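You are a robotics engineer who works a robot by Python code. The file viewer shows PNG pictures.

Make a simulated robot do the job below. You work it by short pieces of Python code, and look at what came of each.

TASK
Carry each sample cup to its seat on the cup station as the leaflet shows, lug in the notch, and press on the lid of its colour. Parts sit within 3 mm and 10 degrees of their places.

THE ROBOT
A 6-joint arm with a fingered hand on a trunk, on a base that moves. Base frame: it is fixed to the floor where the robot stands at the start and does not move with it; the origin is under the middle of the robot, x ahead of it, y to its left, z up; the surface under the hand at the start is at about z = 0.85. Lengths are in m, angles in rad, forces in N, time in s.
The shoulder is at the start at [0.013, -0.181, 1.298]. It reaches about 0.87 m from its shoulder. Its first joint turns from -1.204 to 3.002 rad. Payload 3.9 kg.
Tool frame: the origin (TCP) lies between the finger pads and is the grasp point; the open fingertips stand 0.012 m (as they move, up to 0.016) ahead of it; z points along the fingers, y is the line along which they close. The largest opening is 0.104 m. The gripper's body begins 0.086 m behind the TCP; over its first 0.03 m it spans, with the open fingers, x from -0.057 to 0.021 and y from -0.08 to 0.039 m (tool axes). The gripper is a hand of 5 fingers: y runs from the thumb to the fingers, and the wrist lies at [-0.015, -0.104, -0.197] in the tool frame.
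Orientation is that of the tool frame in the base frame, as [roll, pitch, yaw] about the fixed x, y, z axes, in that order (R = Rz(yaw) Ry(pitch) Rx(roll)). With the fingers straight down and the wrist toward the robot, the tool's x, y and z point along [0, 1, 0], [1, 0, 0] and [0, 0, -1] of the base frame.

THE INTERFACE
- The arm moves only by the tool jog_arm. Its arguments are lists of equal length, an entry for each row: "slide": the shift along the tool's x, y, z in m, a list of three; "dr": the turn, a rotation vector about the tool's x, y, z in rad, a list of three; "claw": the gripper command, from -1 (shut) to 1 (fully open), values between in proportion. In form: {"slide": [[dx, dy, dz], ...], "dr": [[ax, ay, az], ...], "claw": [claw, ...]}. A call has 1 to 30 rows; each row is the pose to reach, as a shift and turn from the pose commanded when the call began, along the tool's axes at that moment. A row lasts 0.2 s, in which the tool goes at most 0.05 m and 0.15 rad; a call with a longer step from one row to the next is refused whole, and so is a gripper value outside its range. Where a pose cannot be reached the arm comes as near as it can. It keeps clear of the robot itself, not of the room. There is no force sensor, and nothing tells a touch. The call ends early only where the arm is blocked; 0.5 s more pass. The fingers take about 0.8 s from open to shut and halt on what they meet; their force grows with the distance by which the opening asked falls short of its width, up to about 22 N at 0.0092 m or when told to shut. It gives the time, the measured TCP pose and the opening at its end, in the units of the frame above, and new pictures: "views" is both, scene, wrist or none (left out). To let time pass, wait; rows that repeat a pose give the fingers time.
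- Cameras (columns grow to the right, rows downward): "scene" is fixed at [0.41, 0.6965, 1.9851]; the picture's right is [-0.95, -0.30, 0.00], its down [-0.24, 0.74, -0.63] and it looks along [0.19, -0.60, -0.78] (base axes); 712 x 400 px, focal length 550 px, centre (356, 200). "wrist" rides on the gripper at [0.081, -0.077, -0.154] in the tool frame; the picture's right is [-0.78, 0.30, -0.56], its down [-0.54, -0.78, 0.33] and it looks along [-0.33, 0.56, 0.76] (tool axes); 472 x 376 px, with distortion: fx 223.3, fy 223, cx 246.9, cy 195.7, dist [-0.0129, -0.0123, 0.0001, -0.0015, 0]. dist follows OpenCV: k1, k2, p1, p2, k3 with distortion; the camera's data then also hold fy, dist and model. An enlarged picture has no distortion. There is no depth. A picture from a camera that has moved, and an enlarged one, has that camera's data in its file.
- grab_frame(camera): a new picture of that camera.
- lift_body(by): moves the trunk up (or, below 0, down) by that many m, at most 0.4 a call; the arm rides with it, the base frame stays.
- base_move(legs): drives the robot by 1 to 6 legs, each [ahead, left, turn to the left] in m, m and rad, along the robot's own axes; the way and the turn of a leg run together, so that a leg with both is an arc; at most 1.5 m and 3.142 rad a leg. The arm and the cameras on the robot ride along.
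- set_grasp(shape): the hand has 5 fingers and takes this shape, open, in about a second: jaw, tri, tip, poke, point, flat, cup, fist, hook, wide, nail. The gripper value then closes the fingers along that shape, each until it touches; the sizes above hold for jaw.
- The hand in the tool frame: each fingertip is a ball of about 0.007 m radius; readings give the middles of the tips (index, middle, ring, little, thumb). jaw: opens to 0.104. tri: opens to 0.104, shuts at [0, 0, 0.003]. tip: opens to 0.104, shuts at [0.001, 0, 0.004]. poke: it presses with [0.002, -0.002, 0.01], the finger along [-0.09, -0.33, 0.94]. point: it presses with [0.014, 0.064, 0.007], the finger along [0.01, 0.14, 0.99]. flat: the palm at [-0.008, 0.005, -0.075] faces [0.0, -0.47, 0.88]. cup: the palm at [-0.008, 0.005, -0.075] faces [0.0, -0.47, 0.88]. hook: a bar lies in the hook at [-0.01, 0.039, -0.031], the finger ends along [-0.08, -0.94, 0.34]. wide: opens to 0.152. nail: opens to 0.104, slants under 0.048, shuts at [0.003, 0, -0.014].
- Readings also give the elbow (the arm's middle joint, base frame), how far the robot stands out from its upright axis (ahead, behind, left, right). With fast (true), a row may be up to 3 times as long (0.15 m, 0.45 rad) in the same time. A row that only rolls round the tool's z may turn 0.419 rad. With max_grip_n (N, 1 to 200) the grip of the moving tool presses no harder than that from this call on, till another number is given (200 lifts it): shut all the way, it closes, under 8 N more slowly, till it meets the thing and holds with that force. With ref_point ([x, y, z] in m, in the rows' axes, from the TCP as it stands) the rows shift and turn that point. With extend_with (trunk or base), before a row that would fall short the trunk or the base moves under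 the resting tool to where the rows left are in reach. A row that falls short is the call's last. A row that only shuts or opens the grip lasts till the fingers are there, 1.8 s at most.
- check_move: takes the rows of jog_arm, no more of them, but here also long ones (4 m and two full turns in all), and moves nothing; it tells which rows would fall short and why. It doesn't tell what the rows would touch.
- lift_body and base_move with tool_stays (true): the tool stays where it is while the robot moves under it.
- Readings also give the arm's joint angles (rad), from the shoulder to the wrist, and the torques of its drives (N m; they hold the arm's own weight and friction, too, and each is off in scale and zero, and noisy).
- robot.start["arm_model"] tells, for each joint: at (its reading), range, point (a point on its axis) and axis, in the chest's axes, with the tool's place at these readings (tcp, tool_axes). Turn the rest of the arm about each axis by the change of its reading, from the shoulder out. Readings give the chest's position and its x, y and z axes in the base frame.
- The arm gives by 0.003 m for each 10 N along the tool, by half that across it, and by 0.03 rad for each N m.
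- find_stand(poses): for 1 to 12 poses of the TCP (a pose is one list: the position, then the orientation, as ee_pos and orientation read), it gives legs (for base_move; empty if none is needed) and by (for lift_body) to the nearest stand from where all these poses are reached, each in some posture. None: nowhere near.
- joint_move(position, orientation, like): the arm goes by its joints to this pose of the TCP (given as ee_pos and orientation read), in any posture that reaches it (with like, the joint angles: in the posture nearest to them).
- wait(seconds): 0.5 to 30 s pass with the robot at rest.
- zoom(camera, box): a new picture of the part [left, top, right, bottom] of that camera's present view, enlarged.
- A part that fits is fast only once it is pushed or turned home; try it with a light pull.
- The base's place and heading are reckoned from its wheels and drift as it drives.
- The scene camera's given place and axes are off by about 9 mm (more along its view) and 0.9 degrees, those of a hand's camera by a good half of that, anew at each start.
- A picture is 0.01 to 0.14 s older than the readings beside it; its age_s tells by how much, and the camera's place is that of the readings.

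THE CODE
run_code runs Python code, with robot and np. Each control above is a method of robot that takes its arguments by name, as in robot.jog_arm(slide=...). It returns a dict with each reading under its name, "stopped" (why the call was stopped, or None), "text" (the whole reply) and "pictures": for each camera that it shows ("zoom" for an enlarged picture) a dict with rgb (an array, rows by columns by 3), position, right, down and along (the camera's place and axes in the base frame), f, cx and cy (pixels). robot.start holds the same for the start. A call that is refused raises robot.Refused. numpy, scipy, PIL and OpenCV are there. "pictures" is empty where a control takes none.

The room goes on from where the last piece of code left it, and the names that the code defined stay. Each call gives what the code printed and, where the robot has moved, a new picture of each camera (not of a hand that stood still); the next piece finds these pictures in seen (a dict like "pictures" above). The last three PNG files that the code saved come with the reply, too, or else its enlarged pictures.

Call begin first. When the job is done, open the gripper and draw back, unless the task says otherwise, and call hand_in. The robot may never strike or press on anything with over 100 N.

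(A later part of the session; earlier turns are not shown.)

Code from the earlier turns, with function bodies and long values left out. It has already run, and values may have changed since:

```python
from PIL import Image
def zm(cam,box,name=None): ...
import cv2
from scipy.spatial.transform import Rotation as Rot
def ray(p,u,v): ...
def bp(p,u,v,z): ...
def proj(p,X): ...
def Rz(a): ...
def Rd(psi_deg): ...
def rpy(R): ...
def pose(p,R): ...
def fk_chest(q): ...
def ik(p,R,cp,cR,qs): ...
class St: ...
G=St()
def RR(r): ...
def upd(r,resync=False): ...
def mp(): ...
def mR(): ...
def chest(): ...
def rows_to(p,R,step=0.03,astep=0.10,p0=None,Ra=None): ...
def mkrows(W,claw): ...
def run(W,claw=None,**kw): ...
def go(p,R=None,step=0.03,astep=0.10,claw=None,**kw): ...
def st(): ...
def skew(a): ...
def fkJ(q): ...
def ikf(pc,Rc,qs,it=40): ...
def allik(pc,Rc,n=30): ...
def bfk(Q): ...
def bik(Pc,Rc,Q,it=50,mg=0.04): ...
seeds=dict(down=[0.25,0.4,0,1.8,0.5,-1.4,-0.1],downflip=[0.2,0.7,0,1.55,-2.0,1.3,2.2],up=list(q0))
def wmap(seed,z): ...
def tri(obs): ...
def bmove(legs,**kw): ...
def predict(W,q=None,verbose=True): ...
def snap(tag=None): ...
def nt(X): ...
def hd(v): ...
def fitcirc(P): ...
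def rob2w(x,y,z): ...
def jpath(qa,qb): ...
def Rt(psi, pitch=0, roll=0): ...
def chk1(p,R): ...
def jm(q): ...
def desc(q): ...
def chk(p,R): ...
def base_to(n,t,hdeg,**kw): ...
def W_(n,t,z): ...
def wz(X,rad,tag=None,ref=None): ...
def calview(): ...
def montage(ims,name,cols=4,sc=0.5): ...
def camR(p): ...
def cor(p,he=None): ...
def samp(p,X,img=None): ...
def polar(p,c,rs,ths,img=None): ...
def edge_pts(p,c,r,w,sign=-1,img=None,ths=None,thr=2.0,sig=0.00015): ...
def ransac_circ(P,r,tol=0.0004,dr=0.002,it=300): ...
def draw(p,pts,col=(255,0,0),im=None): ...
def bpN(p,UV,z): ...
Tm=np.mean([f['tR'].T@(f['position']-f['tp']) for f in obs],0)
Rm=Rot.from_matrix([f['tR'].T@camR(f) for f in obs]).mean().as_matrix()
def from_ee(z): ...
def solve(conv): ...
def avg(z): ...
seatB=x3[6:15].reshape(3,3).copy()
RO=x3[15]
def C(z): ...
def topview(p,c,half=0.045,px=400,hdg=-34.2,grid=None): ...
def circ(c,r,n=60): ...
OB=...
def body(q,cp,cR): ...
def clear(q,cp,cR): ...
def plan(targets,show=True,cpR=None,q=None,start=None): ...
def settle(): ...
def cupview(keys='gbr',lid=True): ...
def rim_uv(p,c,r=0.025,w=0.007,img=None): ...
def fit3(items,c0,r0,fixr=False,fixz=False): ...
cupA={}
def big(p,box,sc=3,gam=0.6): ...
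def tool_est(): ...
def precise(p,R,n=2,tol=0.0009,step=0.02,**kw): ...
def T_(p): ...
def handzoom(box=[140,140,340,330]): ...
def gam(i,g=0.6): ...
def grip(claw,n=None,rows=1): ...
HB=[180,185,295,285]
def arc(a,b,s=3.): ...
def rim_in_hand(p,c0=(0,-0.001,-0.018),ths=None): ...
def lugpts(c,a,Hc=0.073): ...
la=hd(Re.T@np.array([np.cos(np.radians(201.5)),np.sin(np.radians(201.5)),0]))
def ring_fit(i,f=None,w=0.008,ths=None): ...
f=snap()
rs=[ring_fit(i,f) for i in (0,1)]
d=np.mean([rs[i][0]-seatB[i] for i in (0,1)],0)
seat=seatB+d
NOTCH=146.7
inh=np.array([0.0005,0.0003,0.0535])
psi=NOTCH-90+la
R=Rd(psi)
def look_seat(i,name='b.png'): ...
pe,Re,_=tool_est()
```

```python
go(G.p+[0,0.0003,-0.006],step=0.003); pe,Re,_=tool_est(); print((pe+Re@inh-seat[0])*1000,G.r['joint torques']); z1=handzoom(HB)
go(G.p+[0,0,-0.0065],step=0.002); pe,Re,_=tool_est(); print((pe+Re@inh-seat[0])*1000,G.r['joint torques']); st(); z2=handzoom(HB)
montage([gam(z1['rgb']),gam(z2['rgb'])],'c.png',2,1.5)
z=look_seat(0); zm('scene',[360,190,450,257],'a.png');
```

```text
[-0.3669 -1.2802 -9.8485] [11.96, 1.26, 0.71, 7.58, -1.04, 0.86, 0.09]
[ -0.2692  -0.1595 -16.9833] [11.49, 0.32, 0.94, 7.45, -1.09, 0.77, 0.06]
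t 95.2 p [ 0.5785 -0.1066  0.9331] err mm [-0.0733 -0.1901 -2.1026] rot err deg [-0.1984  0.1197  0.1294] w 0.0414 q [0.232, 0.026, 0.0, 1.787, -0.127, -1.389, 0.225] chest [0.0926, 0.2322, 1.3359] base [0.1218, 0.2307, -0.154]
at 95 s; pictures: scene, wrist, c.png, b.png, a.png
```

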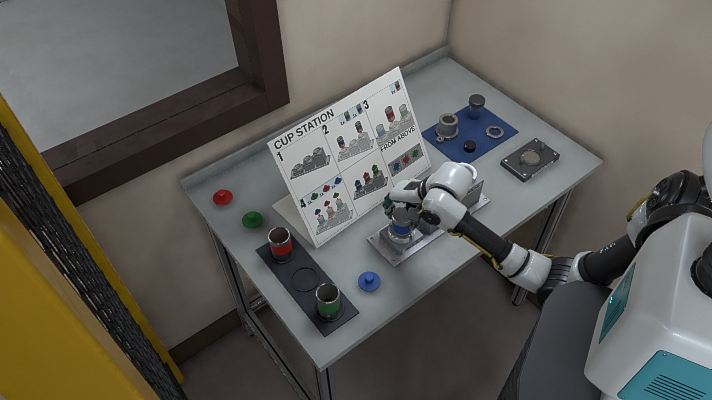

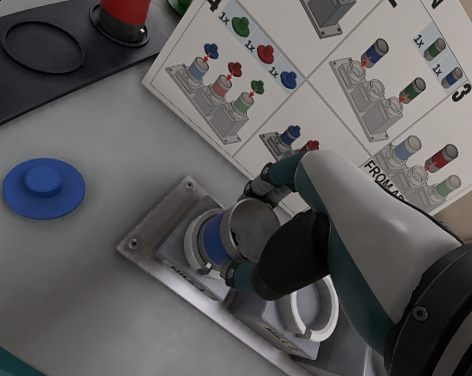

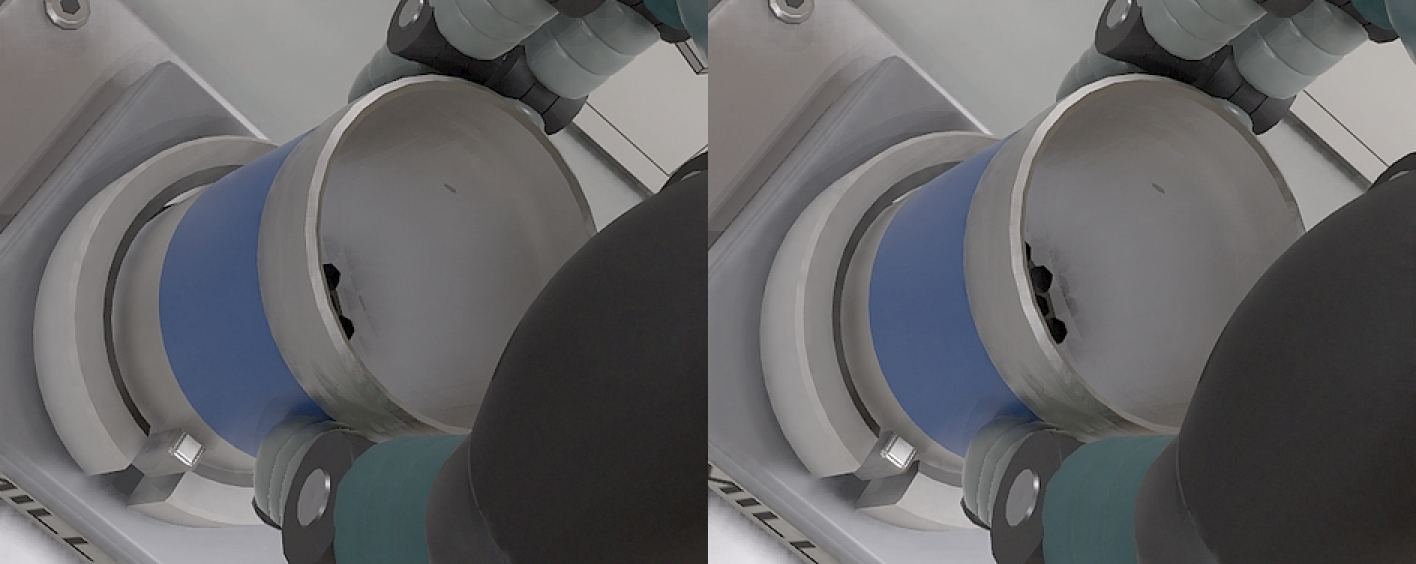

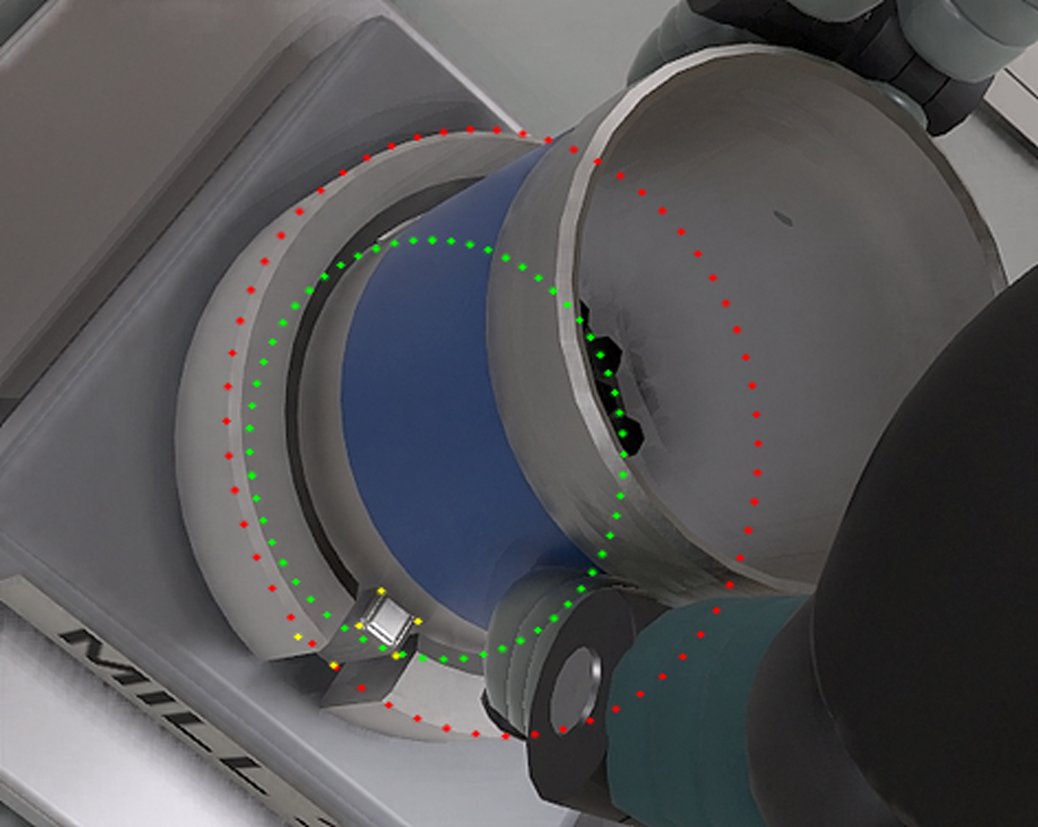

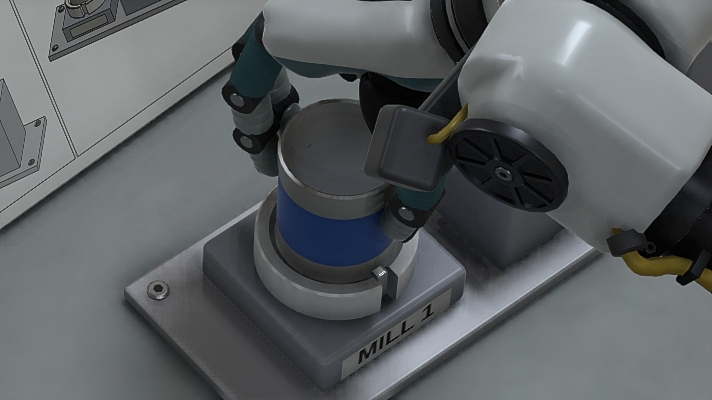

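```python
go(G.p+[0,0,-0.0025],step=0.0012); pe,Re,_=tool_est(); print((pe+Re@inh-seat[0])*1000,G.r['joint torques']); st(); z3=handzoom(HB)
montage([gam(z2['rgb']),gam(z3['rgb'])],'c.png',2,1.5);zm('scene',[360,190,450,257],'a.png');
```

```text
[ -0.6564  -0.3794 -17.5528] [11.17, 1.28, 0.72, 6.9, -0.91, 0.75, 0.11]
t 96.1 p [ 0.5787 -0.107   0.9334] err mm [ 0.1267 -0.5901  0.6974] rot err deg [-0.2466  0.0042  0.1296] w 0.0414 q [0.23, 0.028, 0.0, 1.784, -0.126, -1.382, 0.225] chest [0.0922, 0.2325, 1.3359] base [0.1218, 0.2307, -0.154]
at 96 s; pictures: scene, wrist, c.png, a.png
```

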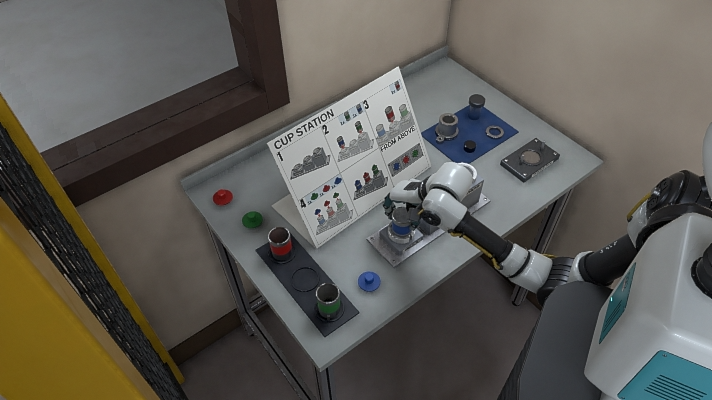

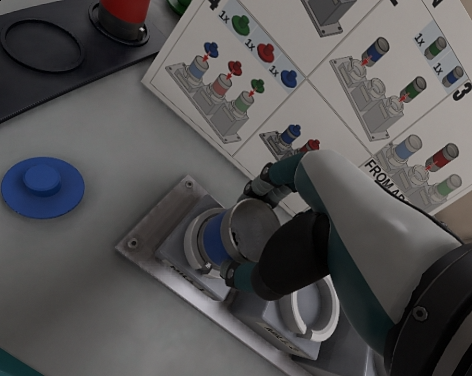

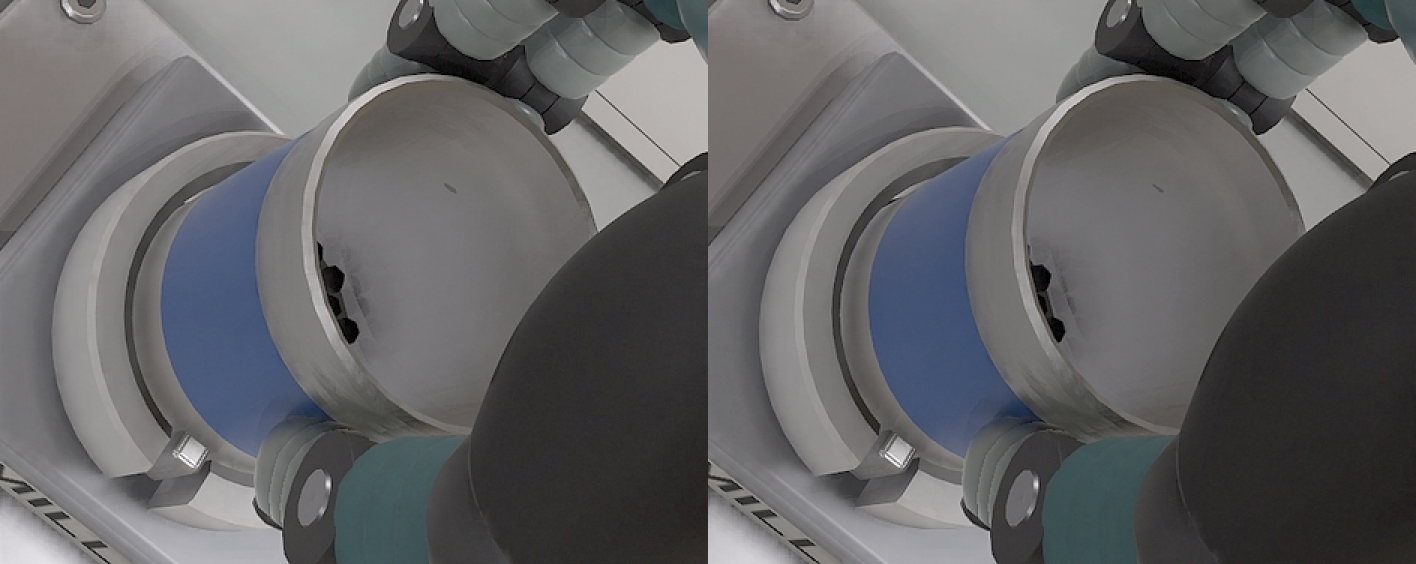

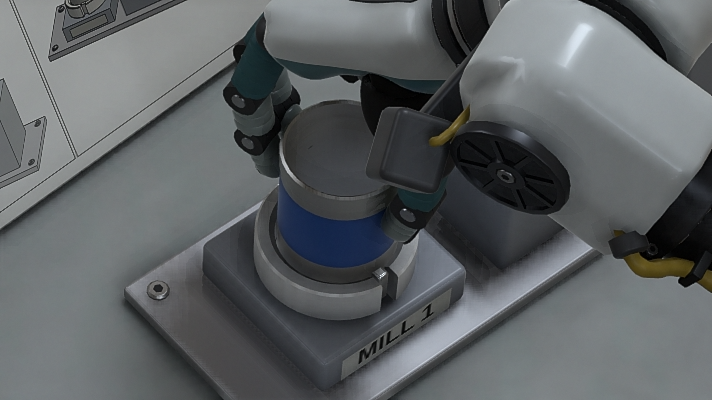

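```python
go(G.p+[0,0,0.001]); grip(0.1); grip(0.45)
go(G.p+[0,0,0.04],step=0.01); go(G.p+[0,0,0.05],step=0.025); settle()
f=snap(); z=wz(seat[0]+[0,0,0.025],0.06,0,f); p=C(z); uv=rim_uv(p,seat[0]+[0,0,0.056],0.026,0.004)
c,r,sd=fit3([(p,uv)],seat[0]+[0,0,0.056],0.026,fixr=True); print('rim rel seat',(c-seat[0])*1000,sd)
Image.fromarray(cv2.resize(draw(p,bpN(p,uv,c[2]),im=gam(z['rgb'],.8)),None,fx=2,fy=2)).save('b.png'); zm('scene',[360,190,450,257],'a.png');
OB['seats'][0]=(0.539,0.237,0.955)
```

```text
width 0.0585 [[0.0079, 0.036, 0.0046], [-0.0091, 0.0358, 0.0039], [-0.0243, -0.0063, -0.0567], [-0.0366, -0.0071, -0.0615], [0.0006, -0.0369, 0.003]]
width 0.0768 [[0.008, 0.0446, 0.0041], [-0.009, 0.0437, 0.0042], [-0.025, -0.007, -0.0554], [-0.0366, -0.0071, -0.0615], [-0.0005, -0.0464, 0.0026]]
rim rel seat [ 0.0449 -1.6587 51.4062] 0.1157801104362683
at 101 s; pictures: scene, wrist, b.png, a.png
```

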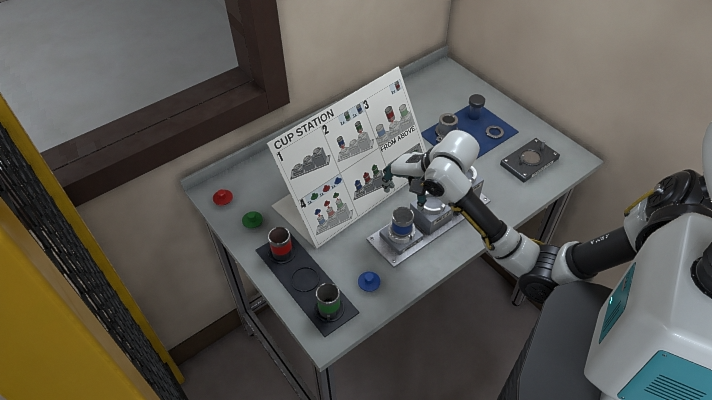

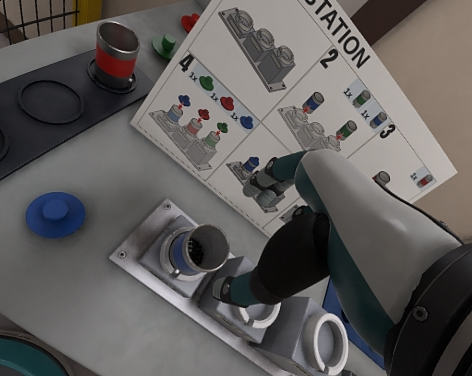

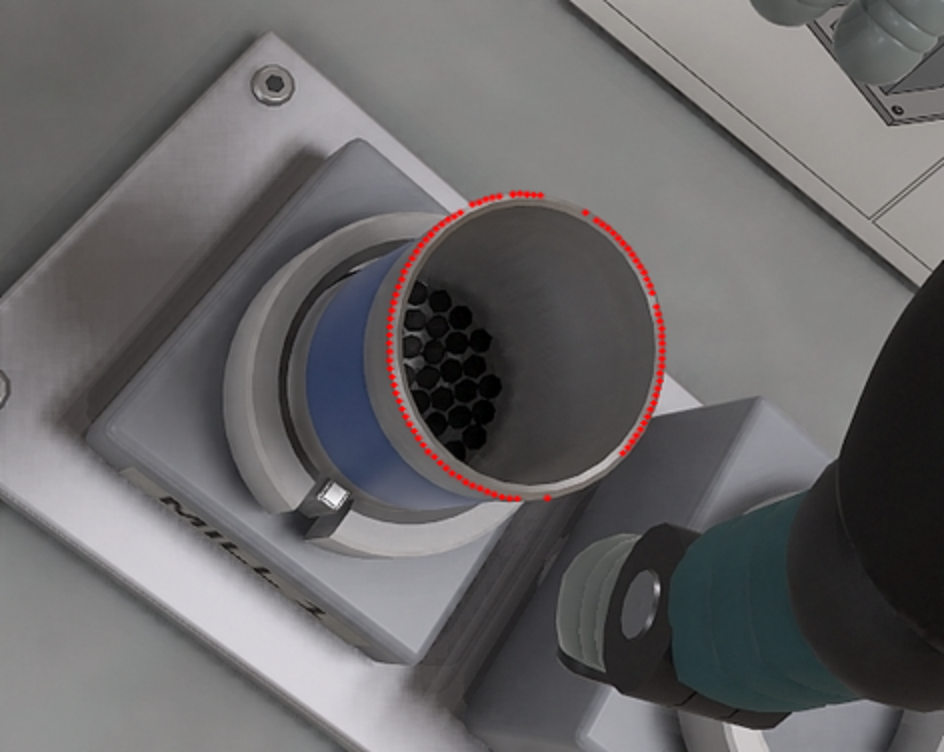

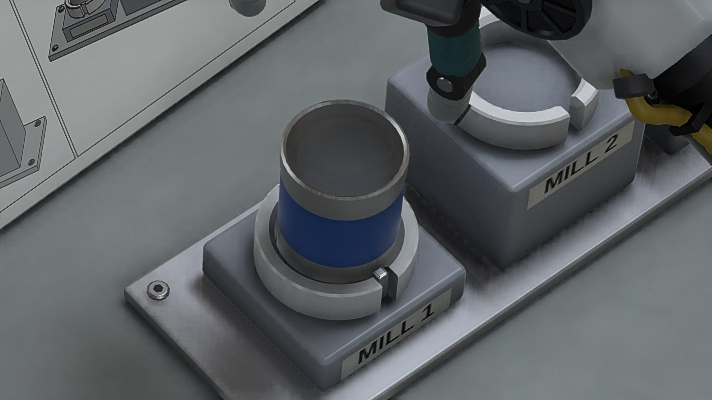

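```python
def hyp(n,t,hdeg,zc=1.335):
    Rb=Rz(np.radians(hdeg)); return W_(n,t,zc)+Rb@np.array([-0.028,-0.004,0]),Rb
def test(base,T,zc=1.335):
    cp,cR=hyp(*base,zc); q,e=ikf(cR.T@(T[0][0]-cp),cR.T@T[0][1],seeds['down'],80)
    print(base,end=' '); return plan(T,cpR=(cp,cR),q=q,start=T[0])
cg=cupA['g']
for b in [(-0.03,0.26,10),(-0.07,0.26,14),(-0.09,0.26,16)]:
    test(b,[(cg+[0,0,0.13],Rd(-31)),(cg+[0,0,-0.018],Rd(-31))])
for b in [(-0.03,0.26,-20),(-0.07,0.26,-20),(-0.07,0.26,-30)]:
    test(b,[(seat[2]+[0,0,0.11],Rd(10)),(seat[2]+[0,0,0.035],Rd(10))])
```

```text
(-0.03, 0.26, 10) ikerr 0.0000 jointmargin 0.08 sv 0.099 q [ 0.34 -0.26  0.    1.43 -0.69 -1.31  0.77] [(0.017, 'og', 'knuck'), (0.094, 'table', 'knuck'), (0.123, 'or', 'knuck')]
(-0.07, 0.26, 14) ikerr 0.0000 jointmargin 0.27 sv 0.102 q [ 0.39 -0.11  0.    1.39 -0.56 -1.33  0.81] [(0.017, 'og', 'knuck'), (0.094, 'table', 'knuck'), (0.123, 'or', 'knuck')]
(-0.09, 0.26, 16) ikerr 0.0000 jointmargin 0.30 sv 0.103 q [ 0.41 -0.03  0.    1.37 -0.5  -1.34  0.83] [(0.017, 'og', 'knuck'), (0.094, 'table', 'knuck'), (0.123, 'or', 'knuck')]
(-0.03, 0.26, -20) ikerr 0.0001 jointmargin 0.43 sv 0.066 q [ 0.32  0.64  0.    1.77  0.93 -1.44 -0.35] [(0.069, 'o2', 'knuck'), (0.124, 'o1', 'knuck'), (0.144, 'leaflet', 'knuck')]
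(-0.07, 0.26, -20) ikerr 0.0000 jointmargin 0.39 sv 0.077 q [ 0.48  0.56  0.    1.57  0.87 -1.47 -0.46] [(0.069, 'o2', 'knuck'), (0.124, 'o1', 'knuck'), (0.144, 'leaflet', 'knuck')]
(-0.07, 0.26, -30) ikerr 0.0001 jointmargin 0.29 sv 0.094 q [ 0.68  0.26  0.    1.38  0.66 -1.56 -0.65] [(0.069, 'o2', 'knuck'), (0.124, 'o1', 'knuck'), (0.144, 'leaflet', 'knuck')]
at 101 s; pictures: none, as the robot has not moved
```

```python
go(W_(0.54,0.27,1.06),Rd(-35))
base_to(-0.07,0.26,14); print(nt(mp()))
V=[(cg+[0,0,0.08],Rd(-31))]
def measure_cup(k,c0,views):
    it=[];zs=[]
    for T in views:
        go(*T); f=snap(); z=wz(c0-[0,0,0.035],0.05,k,f); p=C(z); it.append((p,rim_uv(p,c0,0.026,0.005))); zs.append(z)
    c,r,sd=fit3(it,c0,0.026,True,True); print(nt(c),(c-c0)*1000,sd,[np.round((fitcirc(bpN(p,uv,c[2]))[0]-c[:2])*1000,1) for p,uv in it])
    return c,zs,it
cg[2]=0.927
V=[(cg+[0.0,0.03,0.07],Rd(-45)),(cg+[0,0.0,0.035],Rd(-31))]
if plan(V):
    cg2,zs,it=measure_cup('g',cg,V)
    montage([gam(topview(C(z),np.r_[fitcirc(bpN(p,uv,cg2[2]))[0],0.872],0.04,500,hdg=105+180)) for z,(p,uv) in zip(zs,it)]+[gam(draw(p,bpN(p,uv,.927))) for p,uv in it],'a.png',2,1)
```

```text
t 104.8 p [0.6484 0.1549 1.0611] err mm [0. 0. 0.] rot err deg [0. 0. 0.] w 0.0772 q [0.492, -0.147, 0.0, 1.843, -0.421, -1.719, 0.288] chest [0.0614, 0.2438, 1.335] base [0.0862, 0.2565, 0.253]
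[0.4492 0.4925 1.0611]
ikerr 0.0000 jointmargin 0.19 sv 0.097 q [ 0.44 -0.11  0.    1.51 -0.55 -1.47  0.73] [(0.07, 'og', 'knuck'), (0.147, 'table', 'knuck'), (0.148, 'or', 'knuck')]
[0.4868 0.4966 0.927 ] [ 2.042  -0.9528  0.    ] 0.47195343154848274 [array([-0.6,  0.1]), array([0.5, 0. ])]
at 108 s; pictures: scene, wrist, a.png
```

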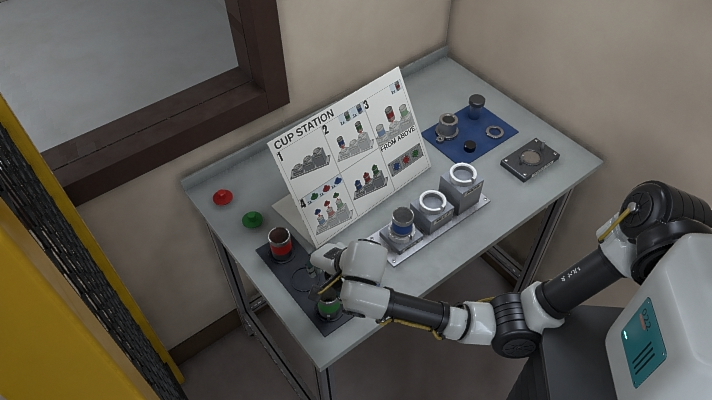

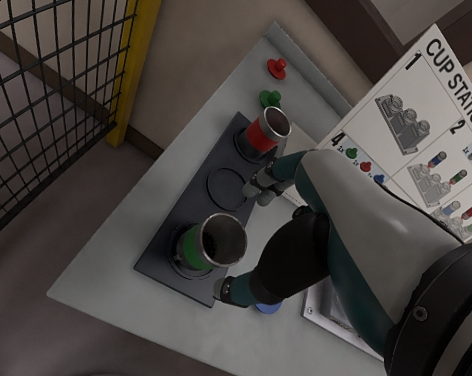

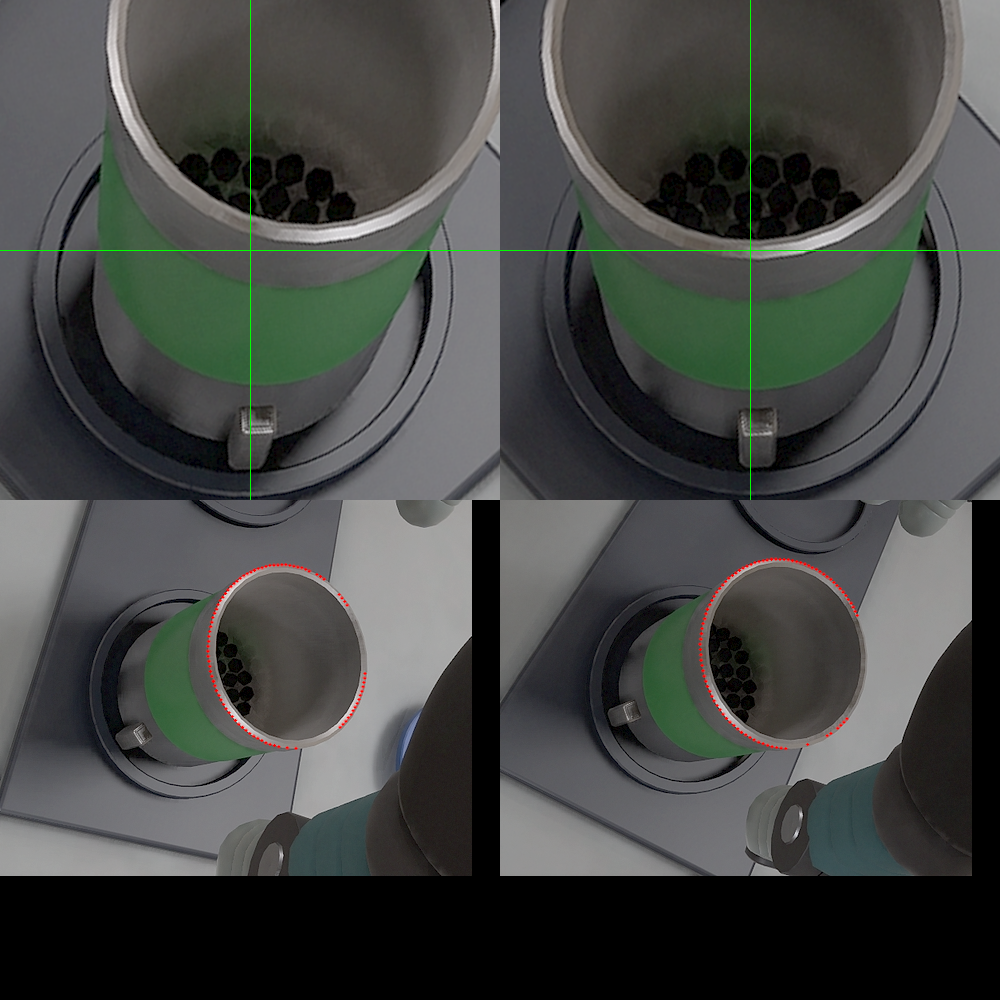

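```python
G.off=np.zeros(3); R=Rd(-31)
precise([cg2[0],cg2[1],0.945],R,claw=0.5)
precise([cg2[0],cg2[1],0.909],R,step=0.01,n=1)
z0=handzoom(HB); c,uv,sd=rim_in_hand(T_(z0)); c_,_,_=fit3([(T_(z0),uv)],np.array([0,0,-0.0185]),0.026,True,True); print(c,c_,sd)
if np.hypot(c_[0],c_[1])<0.002:
    run([(G.p,G.R)],0.15); grip(-1,15); settle()
    pe,Re,_=tool_est(); z1=handzoom(HB); print('expected',Re.T@(cg2-pe))
    montage([gam(z0['rgb']),gam(z1['rgb'])],'c.png',2,1.5)
```

```text
err mm [-0.3346 -0.4952  0.2457] deg [ 0.1529 -0.1407  0.042 ] off [-0.1823 -0.8804  0.1183]
err mm [ 1.393  -0.8043  1.449 ] deg [ 0.1724 -0.2966  0.0923] off [-0.2151 -0.2466  1.5084]
[ 0.0003  0.0013 -0.0161] [ 0.0012 -0.0001 -0.0185] 0.10740671702211581
width 0.0434 [[0.0089, 0.0268, 0.0039], [-0.0086, 0.0272, 0.0033], [-0.0254, -0.0062, -0.0612], [-0.035, -0.0077, -0.067], [-0.0006, -0.0317, 0.0033]]
expected [ 0.0006 -0.001  -0.0169]
at 114 s; pictures: scene, wrist, c.png
```

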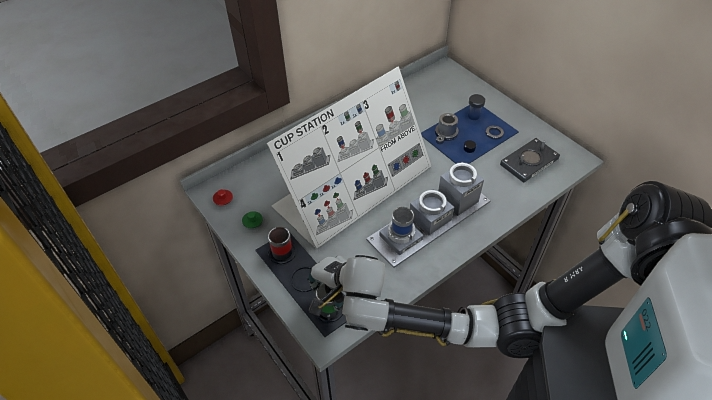

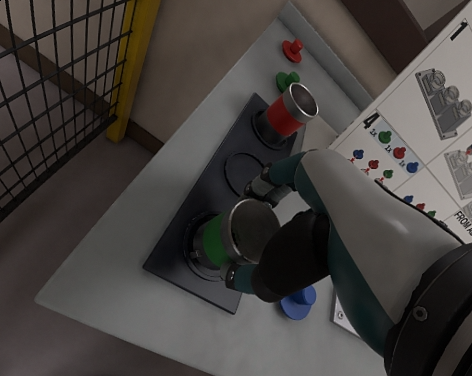

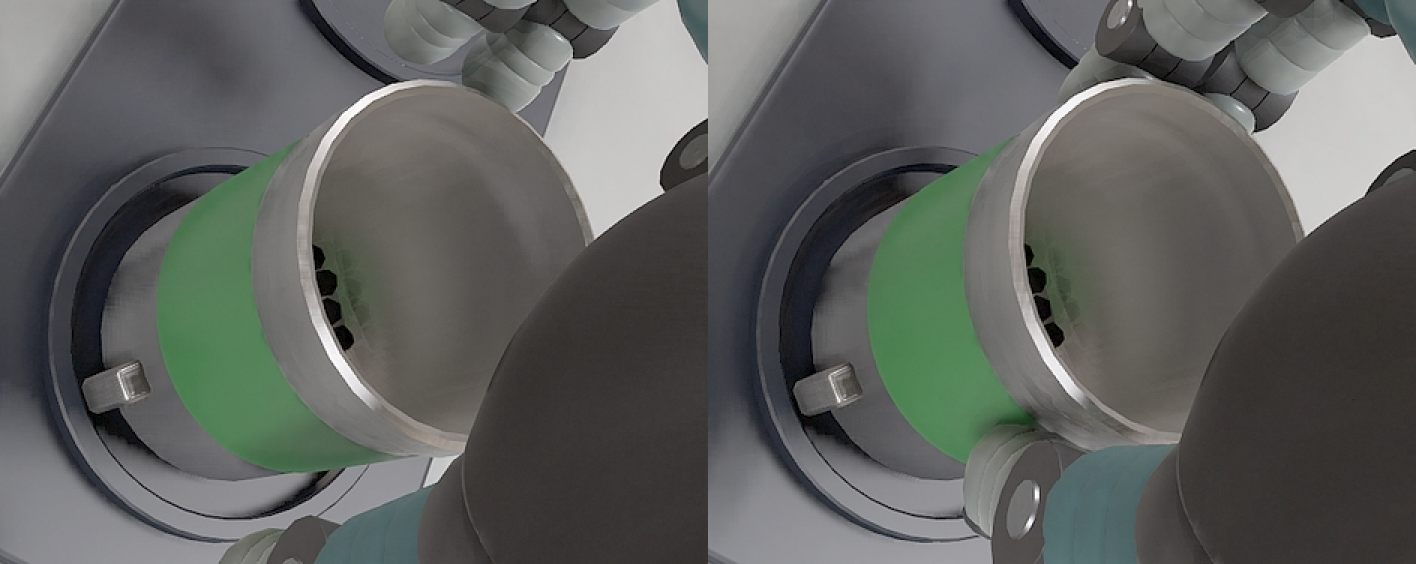

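```python
go(G.p+[0,0,0.015],step=0.005); go(G.p+[0,0,0.15],step=0.02); settle(); st()
z=handzoom(HB); p=T_(z)
c,uv,sd=rim_in_hand(p); c_,_,_=fit3([(p,uv)],np.array([0,0,-0.0172]),0.026,True,True); print(c,c_,sd)
la=hd(Re.T@np.array([np.cos(np.radians(108)),np.sin(np.radians(108)),0])); print(la)
inh=np.array([0.0003,0.0,0.0548])
def show_inhand(z,name='b.png'):
    p=T_(z); im=draw(p,circ(inh-[0,0,0.072],0.026),(255,0,0),gam(z['rgb'])); im=draw(p,circ(inh,0.0248),(0,255,0),im); im=draw(p,lugpts(inh-[0,0,0.072],la,0.072),(255,255,0),im)
    Image.fromarray(cv2.resize(im,None,fx=2.5,fy=2.5,interpolation=cv2.INTER_CUBIC)).save(name)
show_inhand(z); del OB['cups']['g']
```

```text
t 117.7 p [0.6822 0.1359 1.075 ] err mm [ 0.5533 -1.0104 -0.5084] rot err deg [ 0.008   0.2355 -0.1001] w 0.0431 q [0.621, -0.124, 0.0, 1.635, -0.576, -1.745, 0.586] chest [0.0615, 0.2444, 1.3349] base [0.0862, 0.2565, 0.253]
[ 0.0008  0.0014 -0.0165] [ 0.001   0.001  -0.0172] 0.09118540505013022
-49.007344700604335
at 118 s; pictures: scene, wrist, b.png
```

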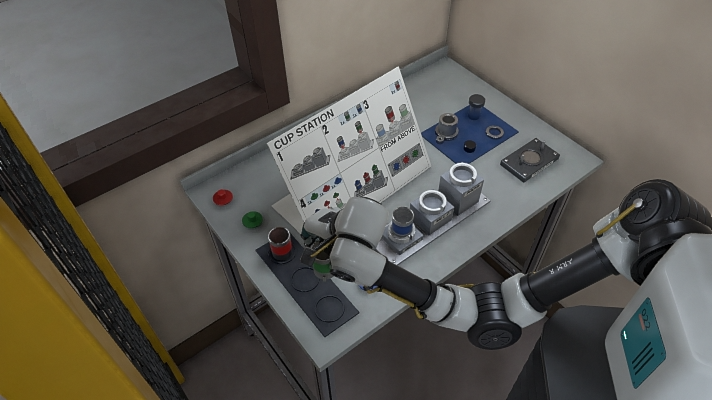

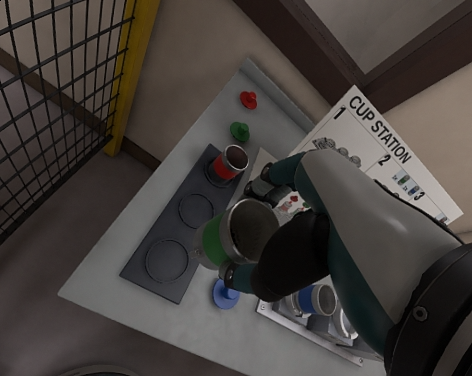

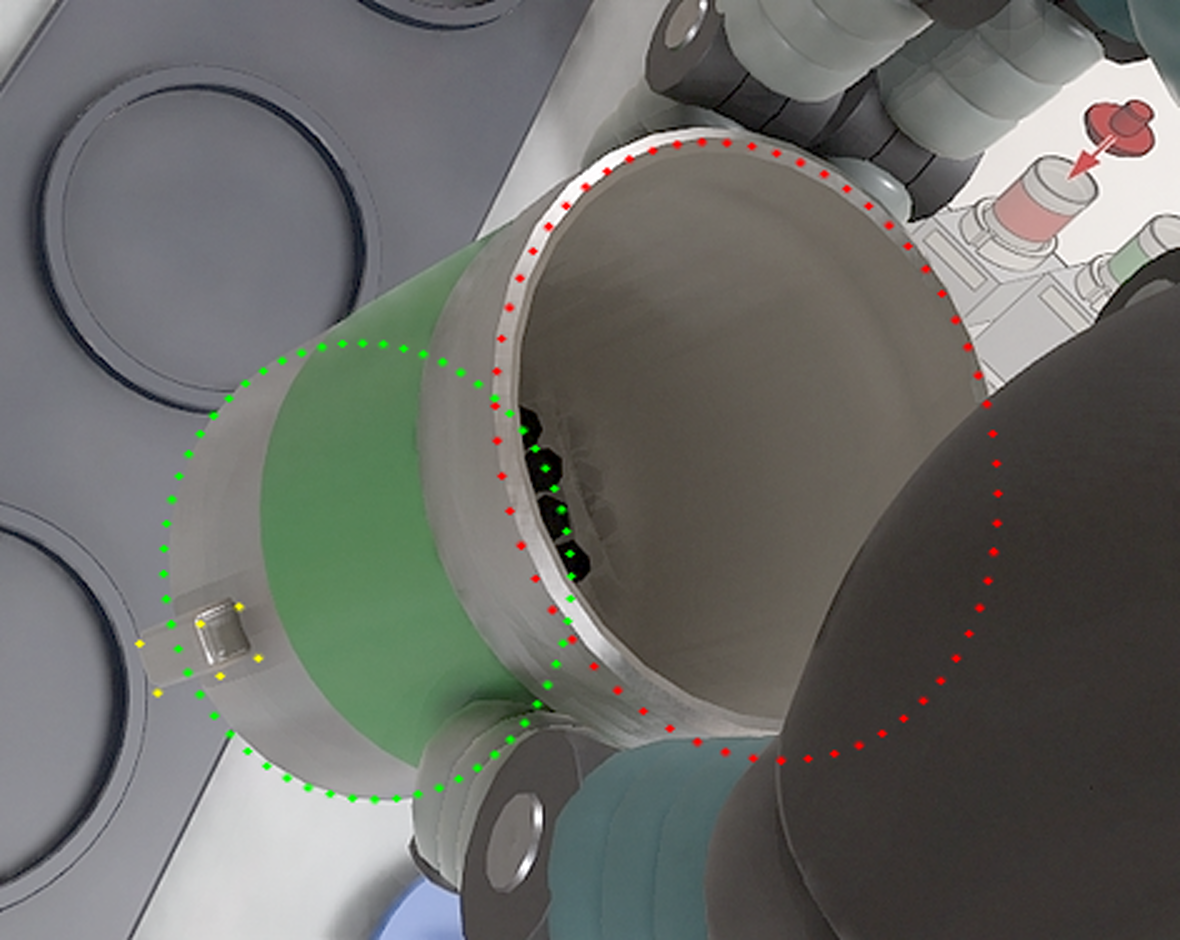

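```python
inh=np.array([0.0003,0.0003,0.0545]); la=-48.0
V=[(W_(0.51,0.46,1.08),Rd(15))]
if plan(V):
    go(*V[0],step=0.02,astep=0.07)
    bmove([[0,0,-0.62]]); print(nt(mp()))
    psi=NOTCH-90+la; R=Rd(psi)
    V=[(seat[2]+[0,0,0.115],R)]
    if plan(V):
        go(*V[0],step=0.02,astep=0.07)
        f=snap(); rs={i:ring_fit(i,f) for i in (1,2)}
        for i,r in rs.items(): print(nt(r[0]),(r[0]-seatB[i])*1000,r[3:])
        print(hd(rs[1][0]-rs[2][0])+90); montage([r[2] for r in rs.values()],'a.png',2,1)
```

```text
ikerr 0.0000 jointmargin 0.26 sv 0.079 q [ 0.52  0.29  0.    1.87  0.3  -1.73  0.08] [(0.179, 'table', 'elbow'), (0.194, 'o0', 'elbow'), (0.214, 'leaflet', 'knuck')]
t 122.9 p [ 0.4718 -0.2251  1.0791] err mm [0. 0. 0.] rot err deg [0. 0. 0.] w 0.0426 q [0.527, 0.271, 0.0, 1.876, 0.279, -1.744, 0.073] chest [0.06, 0.2605, 1.3346] base [0.0872, 0.2535, -0.379]
[0.5167 0.079  1.0791]
ikerr 0.0000 jointmargin 0.30 sv 0.079 q [ 0.63  0.53  0.    1.63  0.85 -1.66 -0.38] [(0.145, 'o2', 'knuck'), (0.186, 'o1', 'knuck'), (0.188, 'leaflet', 'knuck')]
[0.541  0.1385 0.9331] [1.2117 1.333  0.    ] (np.float64(0.03394333268033634), np.int64(113))
[0.5427 0.0386 0.9685] [1.3595 1.0081 0.    ] (np.float64(0.033992300156653624), np.int64(72))
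146.76257035378305
at 125 s; pictures: scene, wrist, a.png
```

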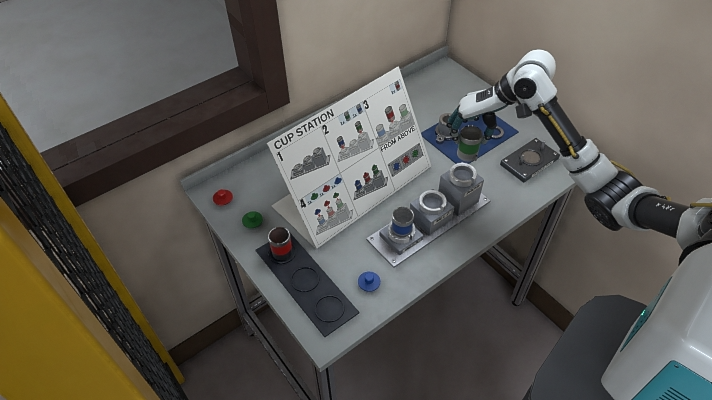

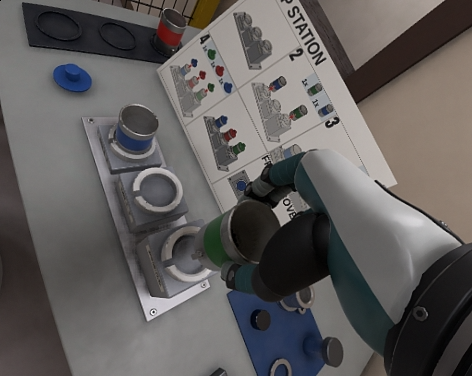

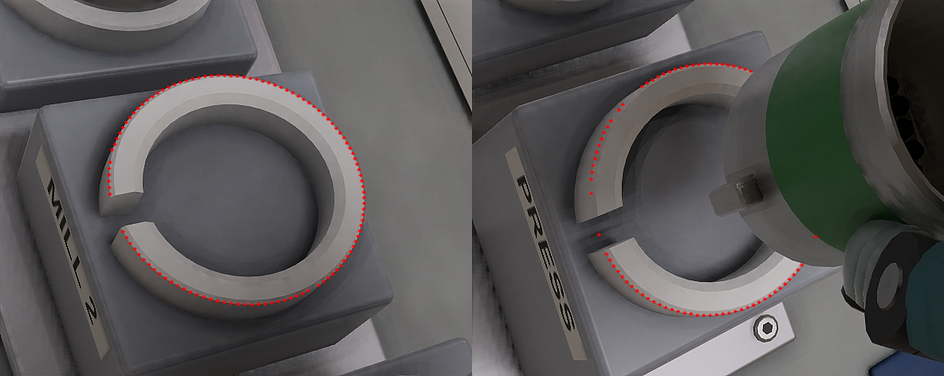

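```python
d=np.mean([rs[i][0]-seatB[i] for i in rs],0); seat=seatB+d; G.off=np.zeros(3)
go(seat[2]+[0,0,0.025]-R@inh,R,step=0.015)
precise(seat[2]+[0,0,0.006]-R@inh,R,step=0.008)
z=look_seat(2); zm('scene',[420,130,510,197],'a.png');
```

```text
err mm [ 0.0508 -0.7667  0.1946] deg [-0.0604  0.2212  0.0043] off [-0.4754 -1.7586 -1.1538]
at 128 s; pictures: scene, wrist, b.png, a.png
```

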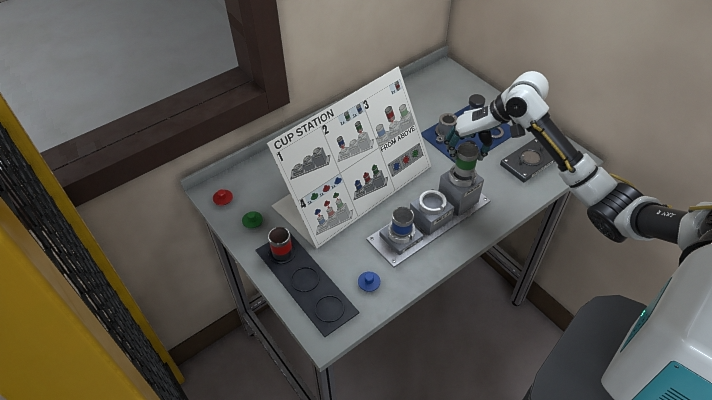

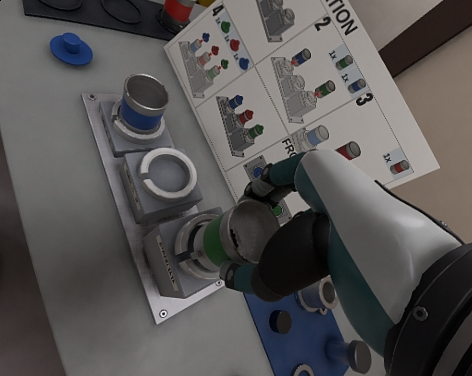

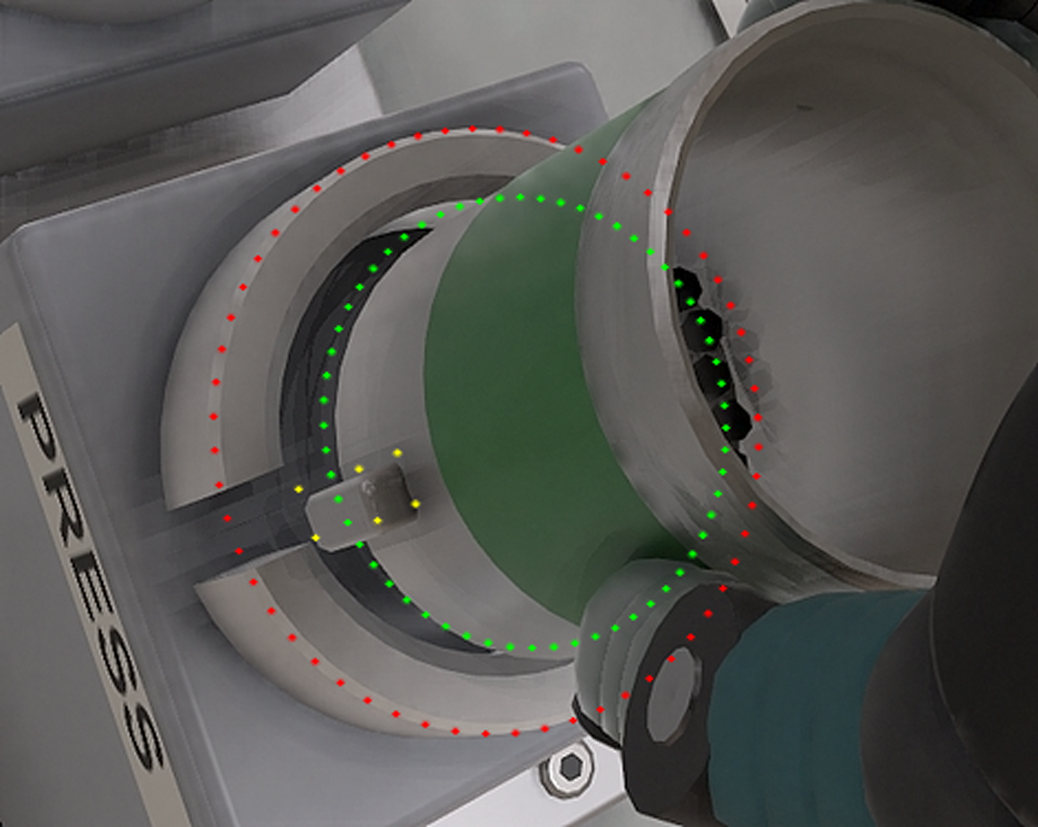

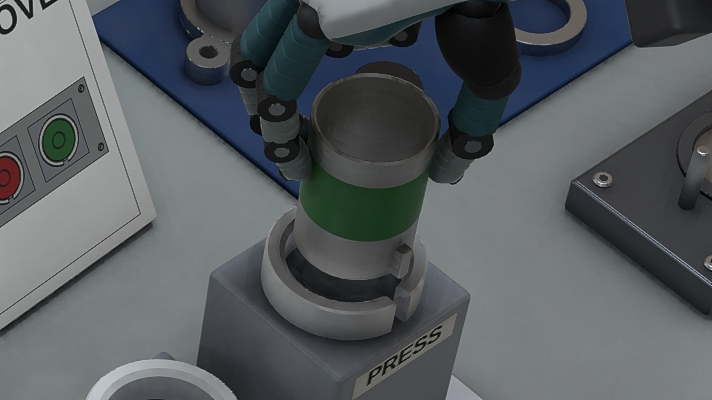

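```python
def foot_in_hand(p,c0,ths=None,sign=-1):
    c=np.array(c0,float); ths=np.r_[arc(-110,la-10,2.),arc(la+10,40,2.)] if ths is None else ths
    for w in (0.003,0.001):
        P=edge_pts(p,c,0.0248,w,sign,None,ths,thr=1.5); o=ransac_circ(P,0.0248,0.00025,0.001); uv=proj(p,P[o[3]])
        c,_,sd=fit3([(p,uv)],c,0.0248,True,True)
    return c,uv,sd
z=handzoom(HB); p=T_(z)
cf,uvf,sd=foot_in_hand(p,inh+[-0.0015,0,0]); print('foot',cf,sd,len(uvf))
c,uv,sd=rim_in_hand(p); cr_,_,sd=fit3([(p,uv)],np.array([0,0,-0.0172]),0.026,True,True); print('rim',c,cr_,sd,G.r['fingertips'])
inh=cf.copy(); show_inhand(z)
```

```text
foot [-0.0012  0.0001  0.0545] 0.12836940652740475 64
rim [ 0.0018 -0.0013 -0.0204] [ 0.0006  0.0009 -0.0172] 0.3191127238475266 [[0.0083, 0.0268, 0.004], [-0.0086, 0.0272, 0.0033], [-0.0253, -0.004, -0.0651], [-0.0367, -0.0063, -0.0716], [-0.0001, -0.0324, 0.0035]]
at 128 s; pictures: b.png
```

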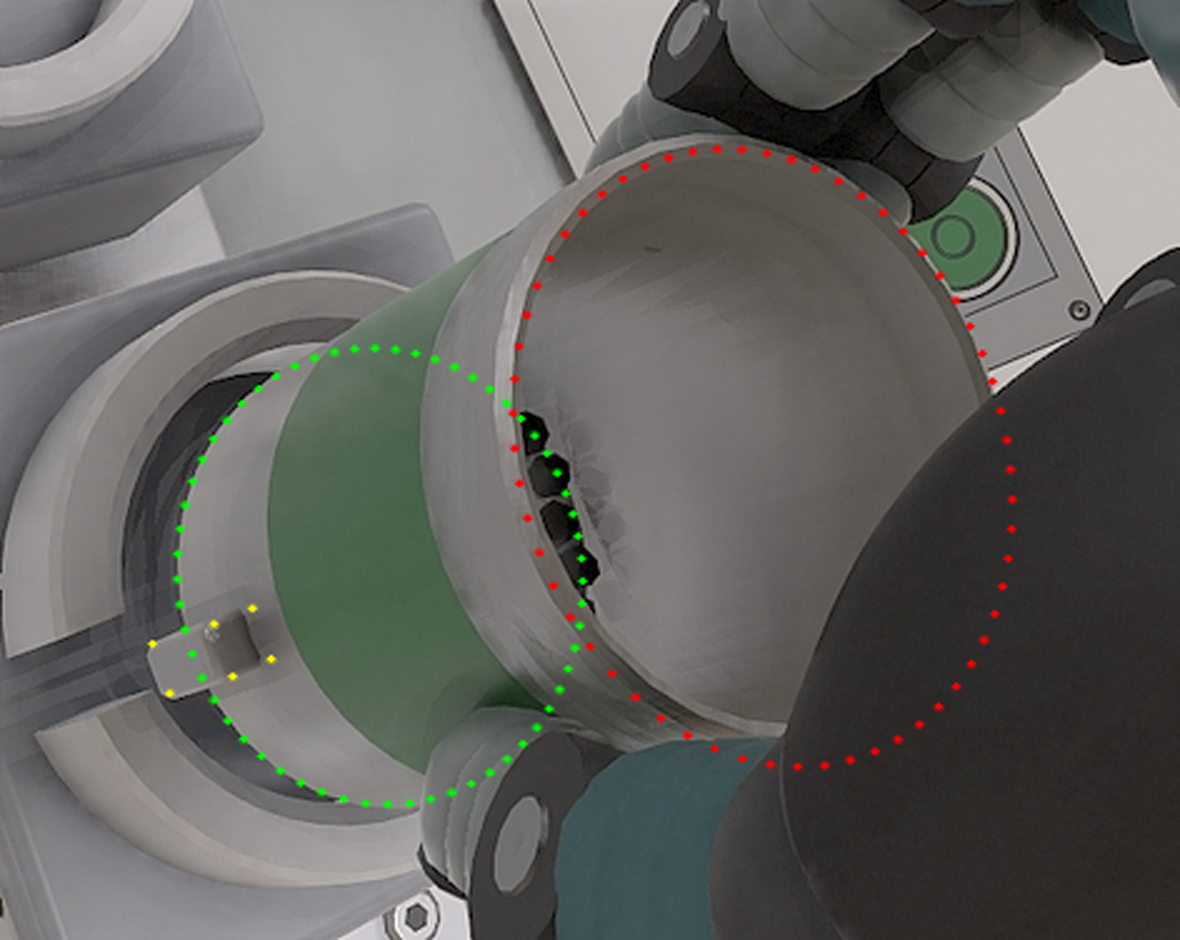

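```python
def Rfix(ax):
    ax=np.array(ax)/np.linalg.norm(ax); v=np.cross(ax,[0,0,1.]); return Rot.from_rotvec(v).as_matrix()
la=-48.5; psi=NOTCH-90+la; R=Rd(psi)@Rfix(inh-[0.0006,0.0005,-0.0172])
precise(seat[2]+[0,0,0.005]-R@inh,R,step=0.008,n=1)
def rel_seat(i,z=None,ths=None):
    # ring centre in the tool frame vs. foot, both from one picture
    z=z or handzoom([165,190,275,295]); p=C(z); pt=T_(z)
    P=edge_pts(p,seat[i],RO,0.002,ths=ths); o=ransac_circ(P,RO,0.00025,0.0008); c,_,sd=fit3([(p,proj(p,P[o[3]]))],seat[i],RO,True,True)
    a=avg(z); Re=camR(a)@Rm.T; pe=a['position']-Re@Tm
    e=pe+Re@inh-c; print('foot - ring mm',e*1000,'ring shift',(c-seat[i])*1000,o[3].sum()); return e
e=rel_seat(2)
go(G.p+[-e[0],-e[1],-0.002]); go(G.p+[0,0,-0.007],step=0.003); e=rel_seat(2)
z=look_seat(2); zm('scene',[420,130,510,197],'a.png');
```

```text
err mm [ 0.7682  0.1232 -0.169 ] deg [ 0.1476  0.0222 -0.0192] off [-0.0217 -0.5598 -1.171 ]
foot - ring mm [ 1.3005 -0.3485  4.8316] ring shift [-0.5533  0.612   0.    ] 53
foot - ring mm [-1.0716  0.1528 -3.2052] ring shift [-0.0727  0.0533  0.    ] 40
at 130 s; pictures: scene, wrist, b.png, a.png
```

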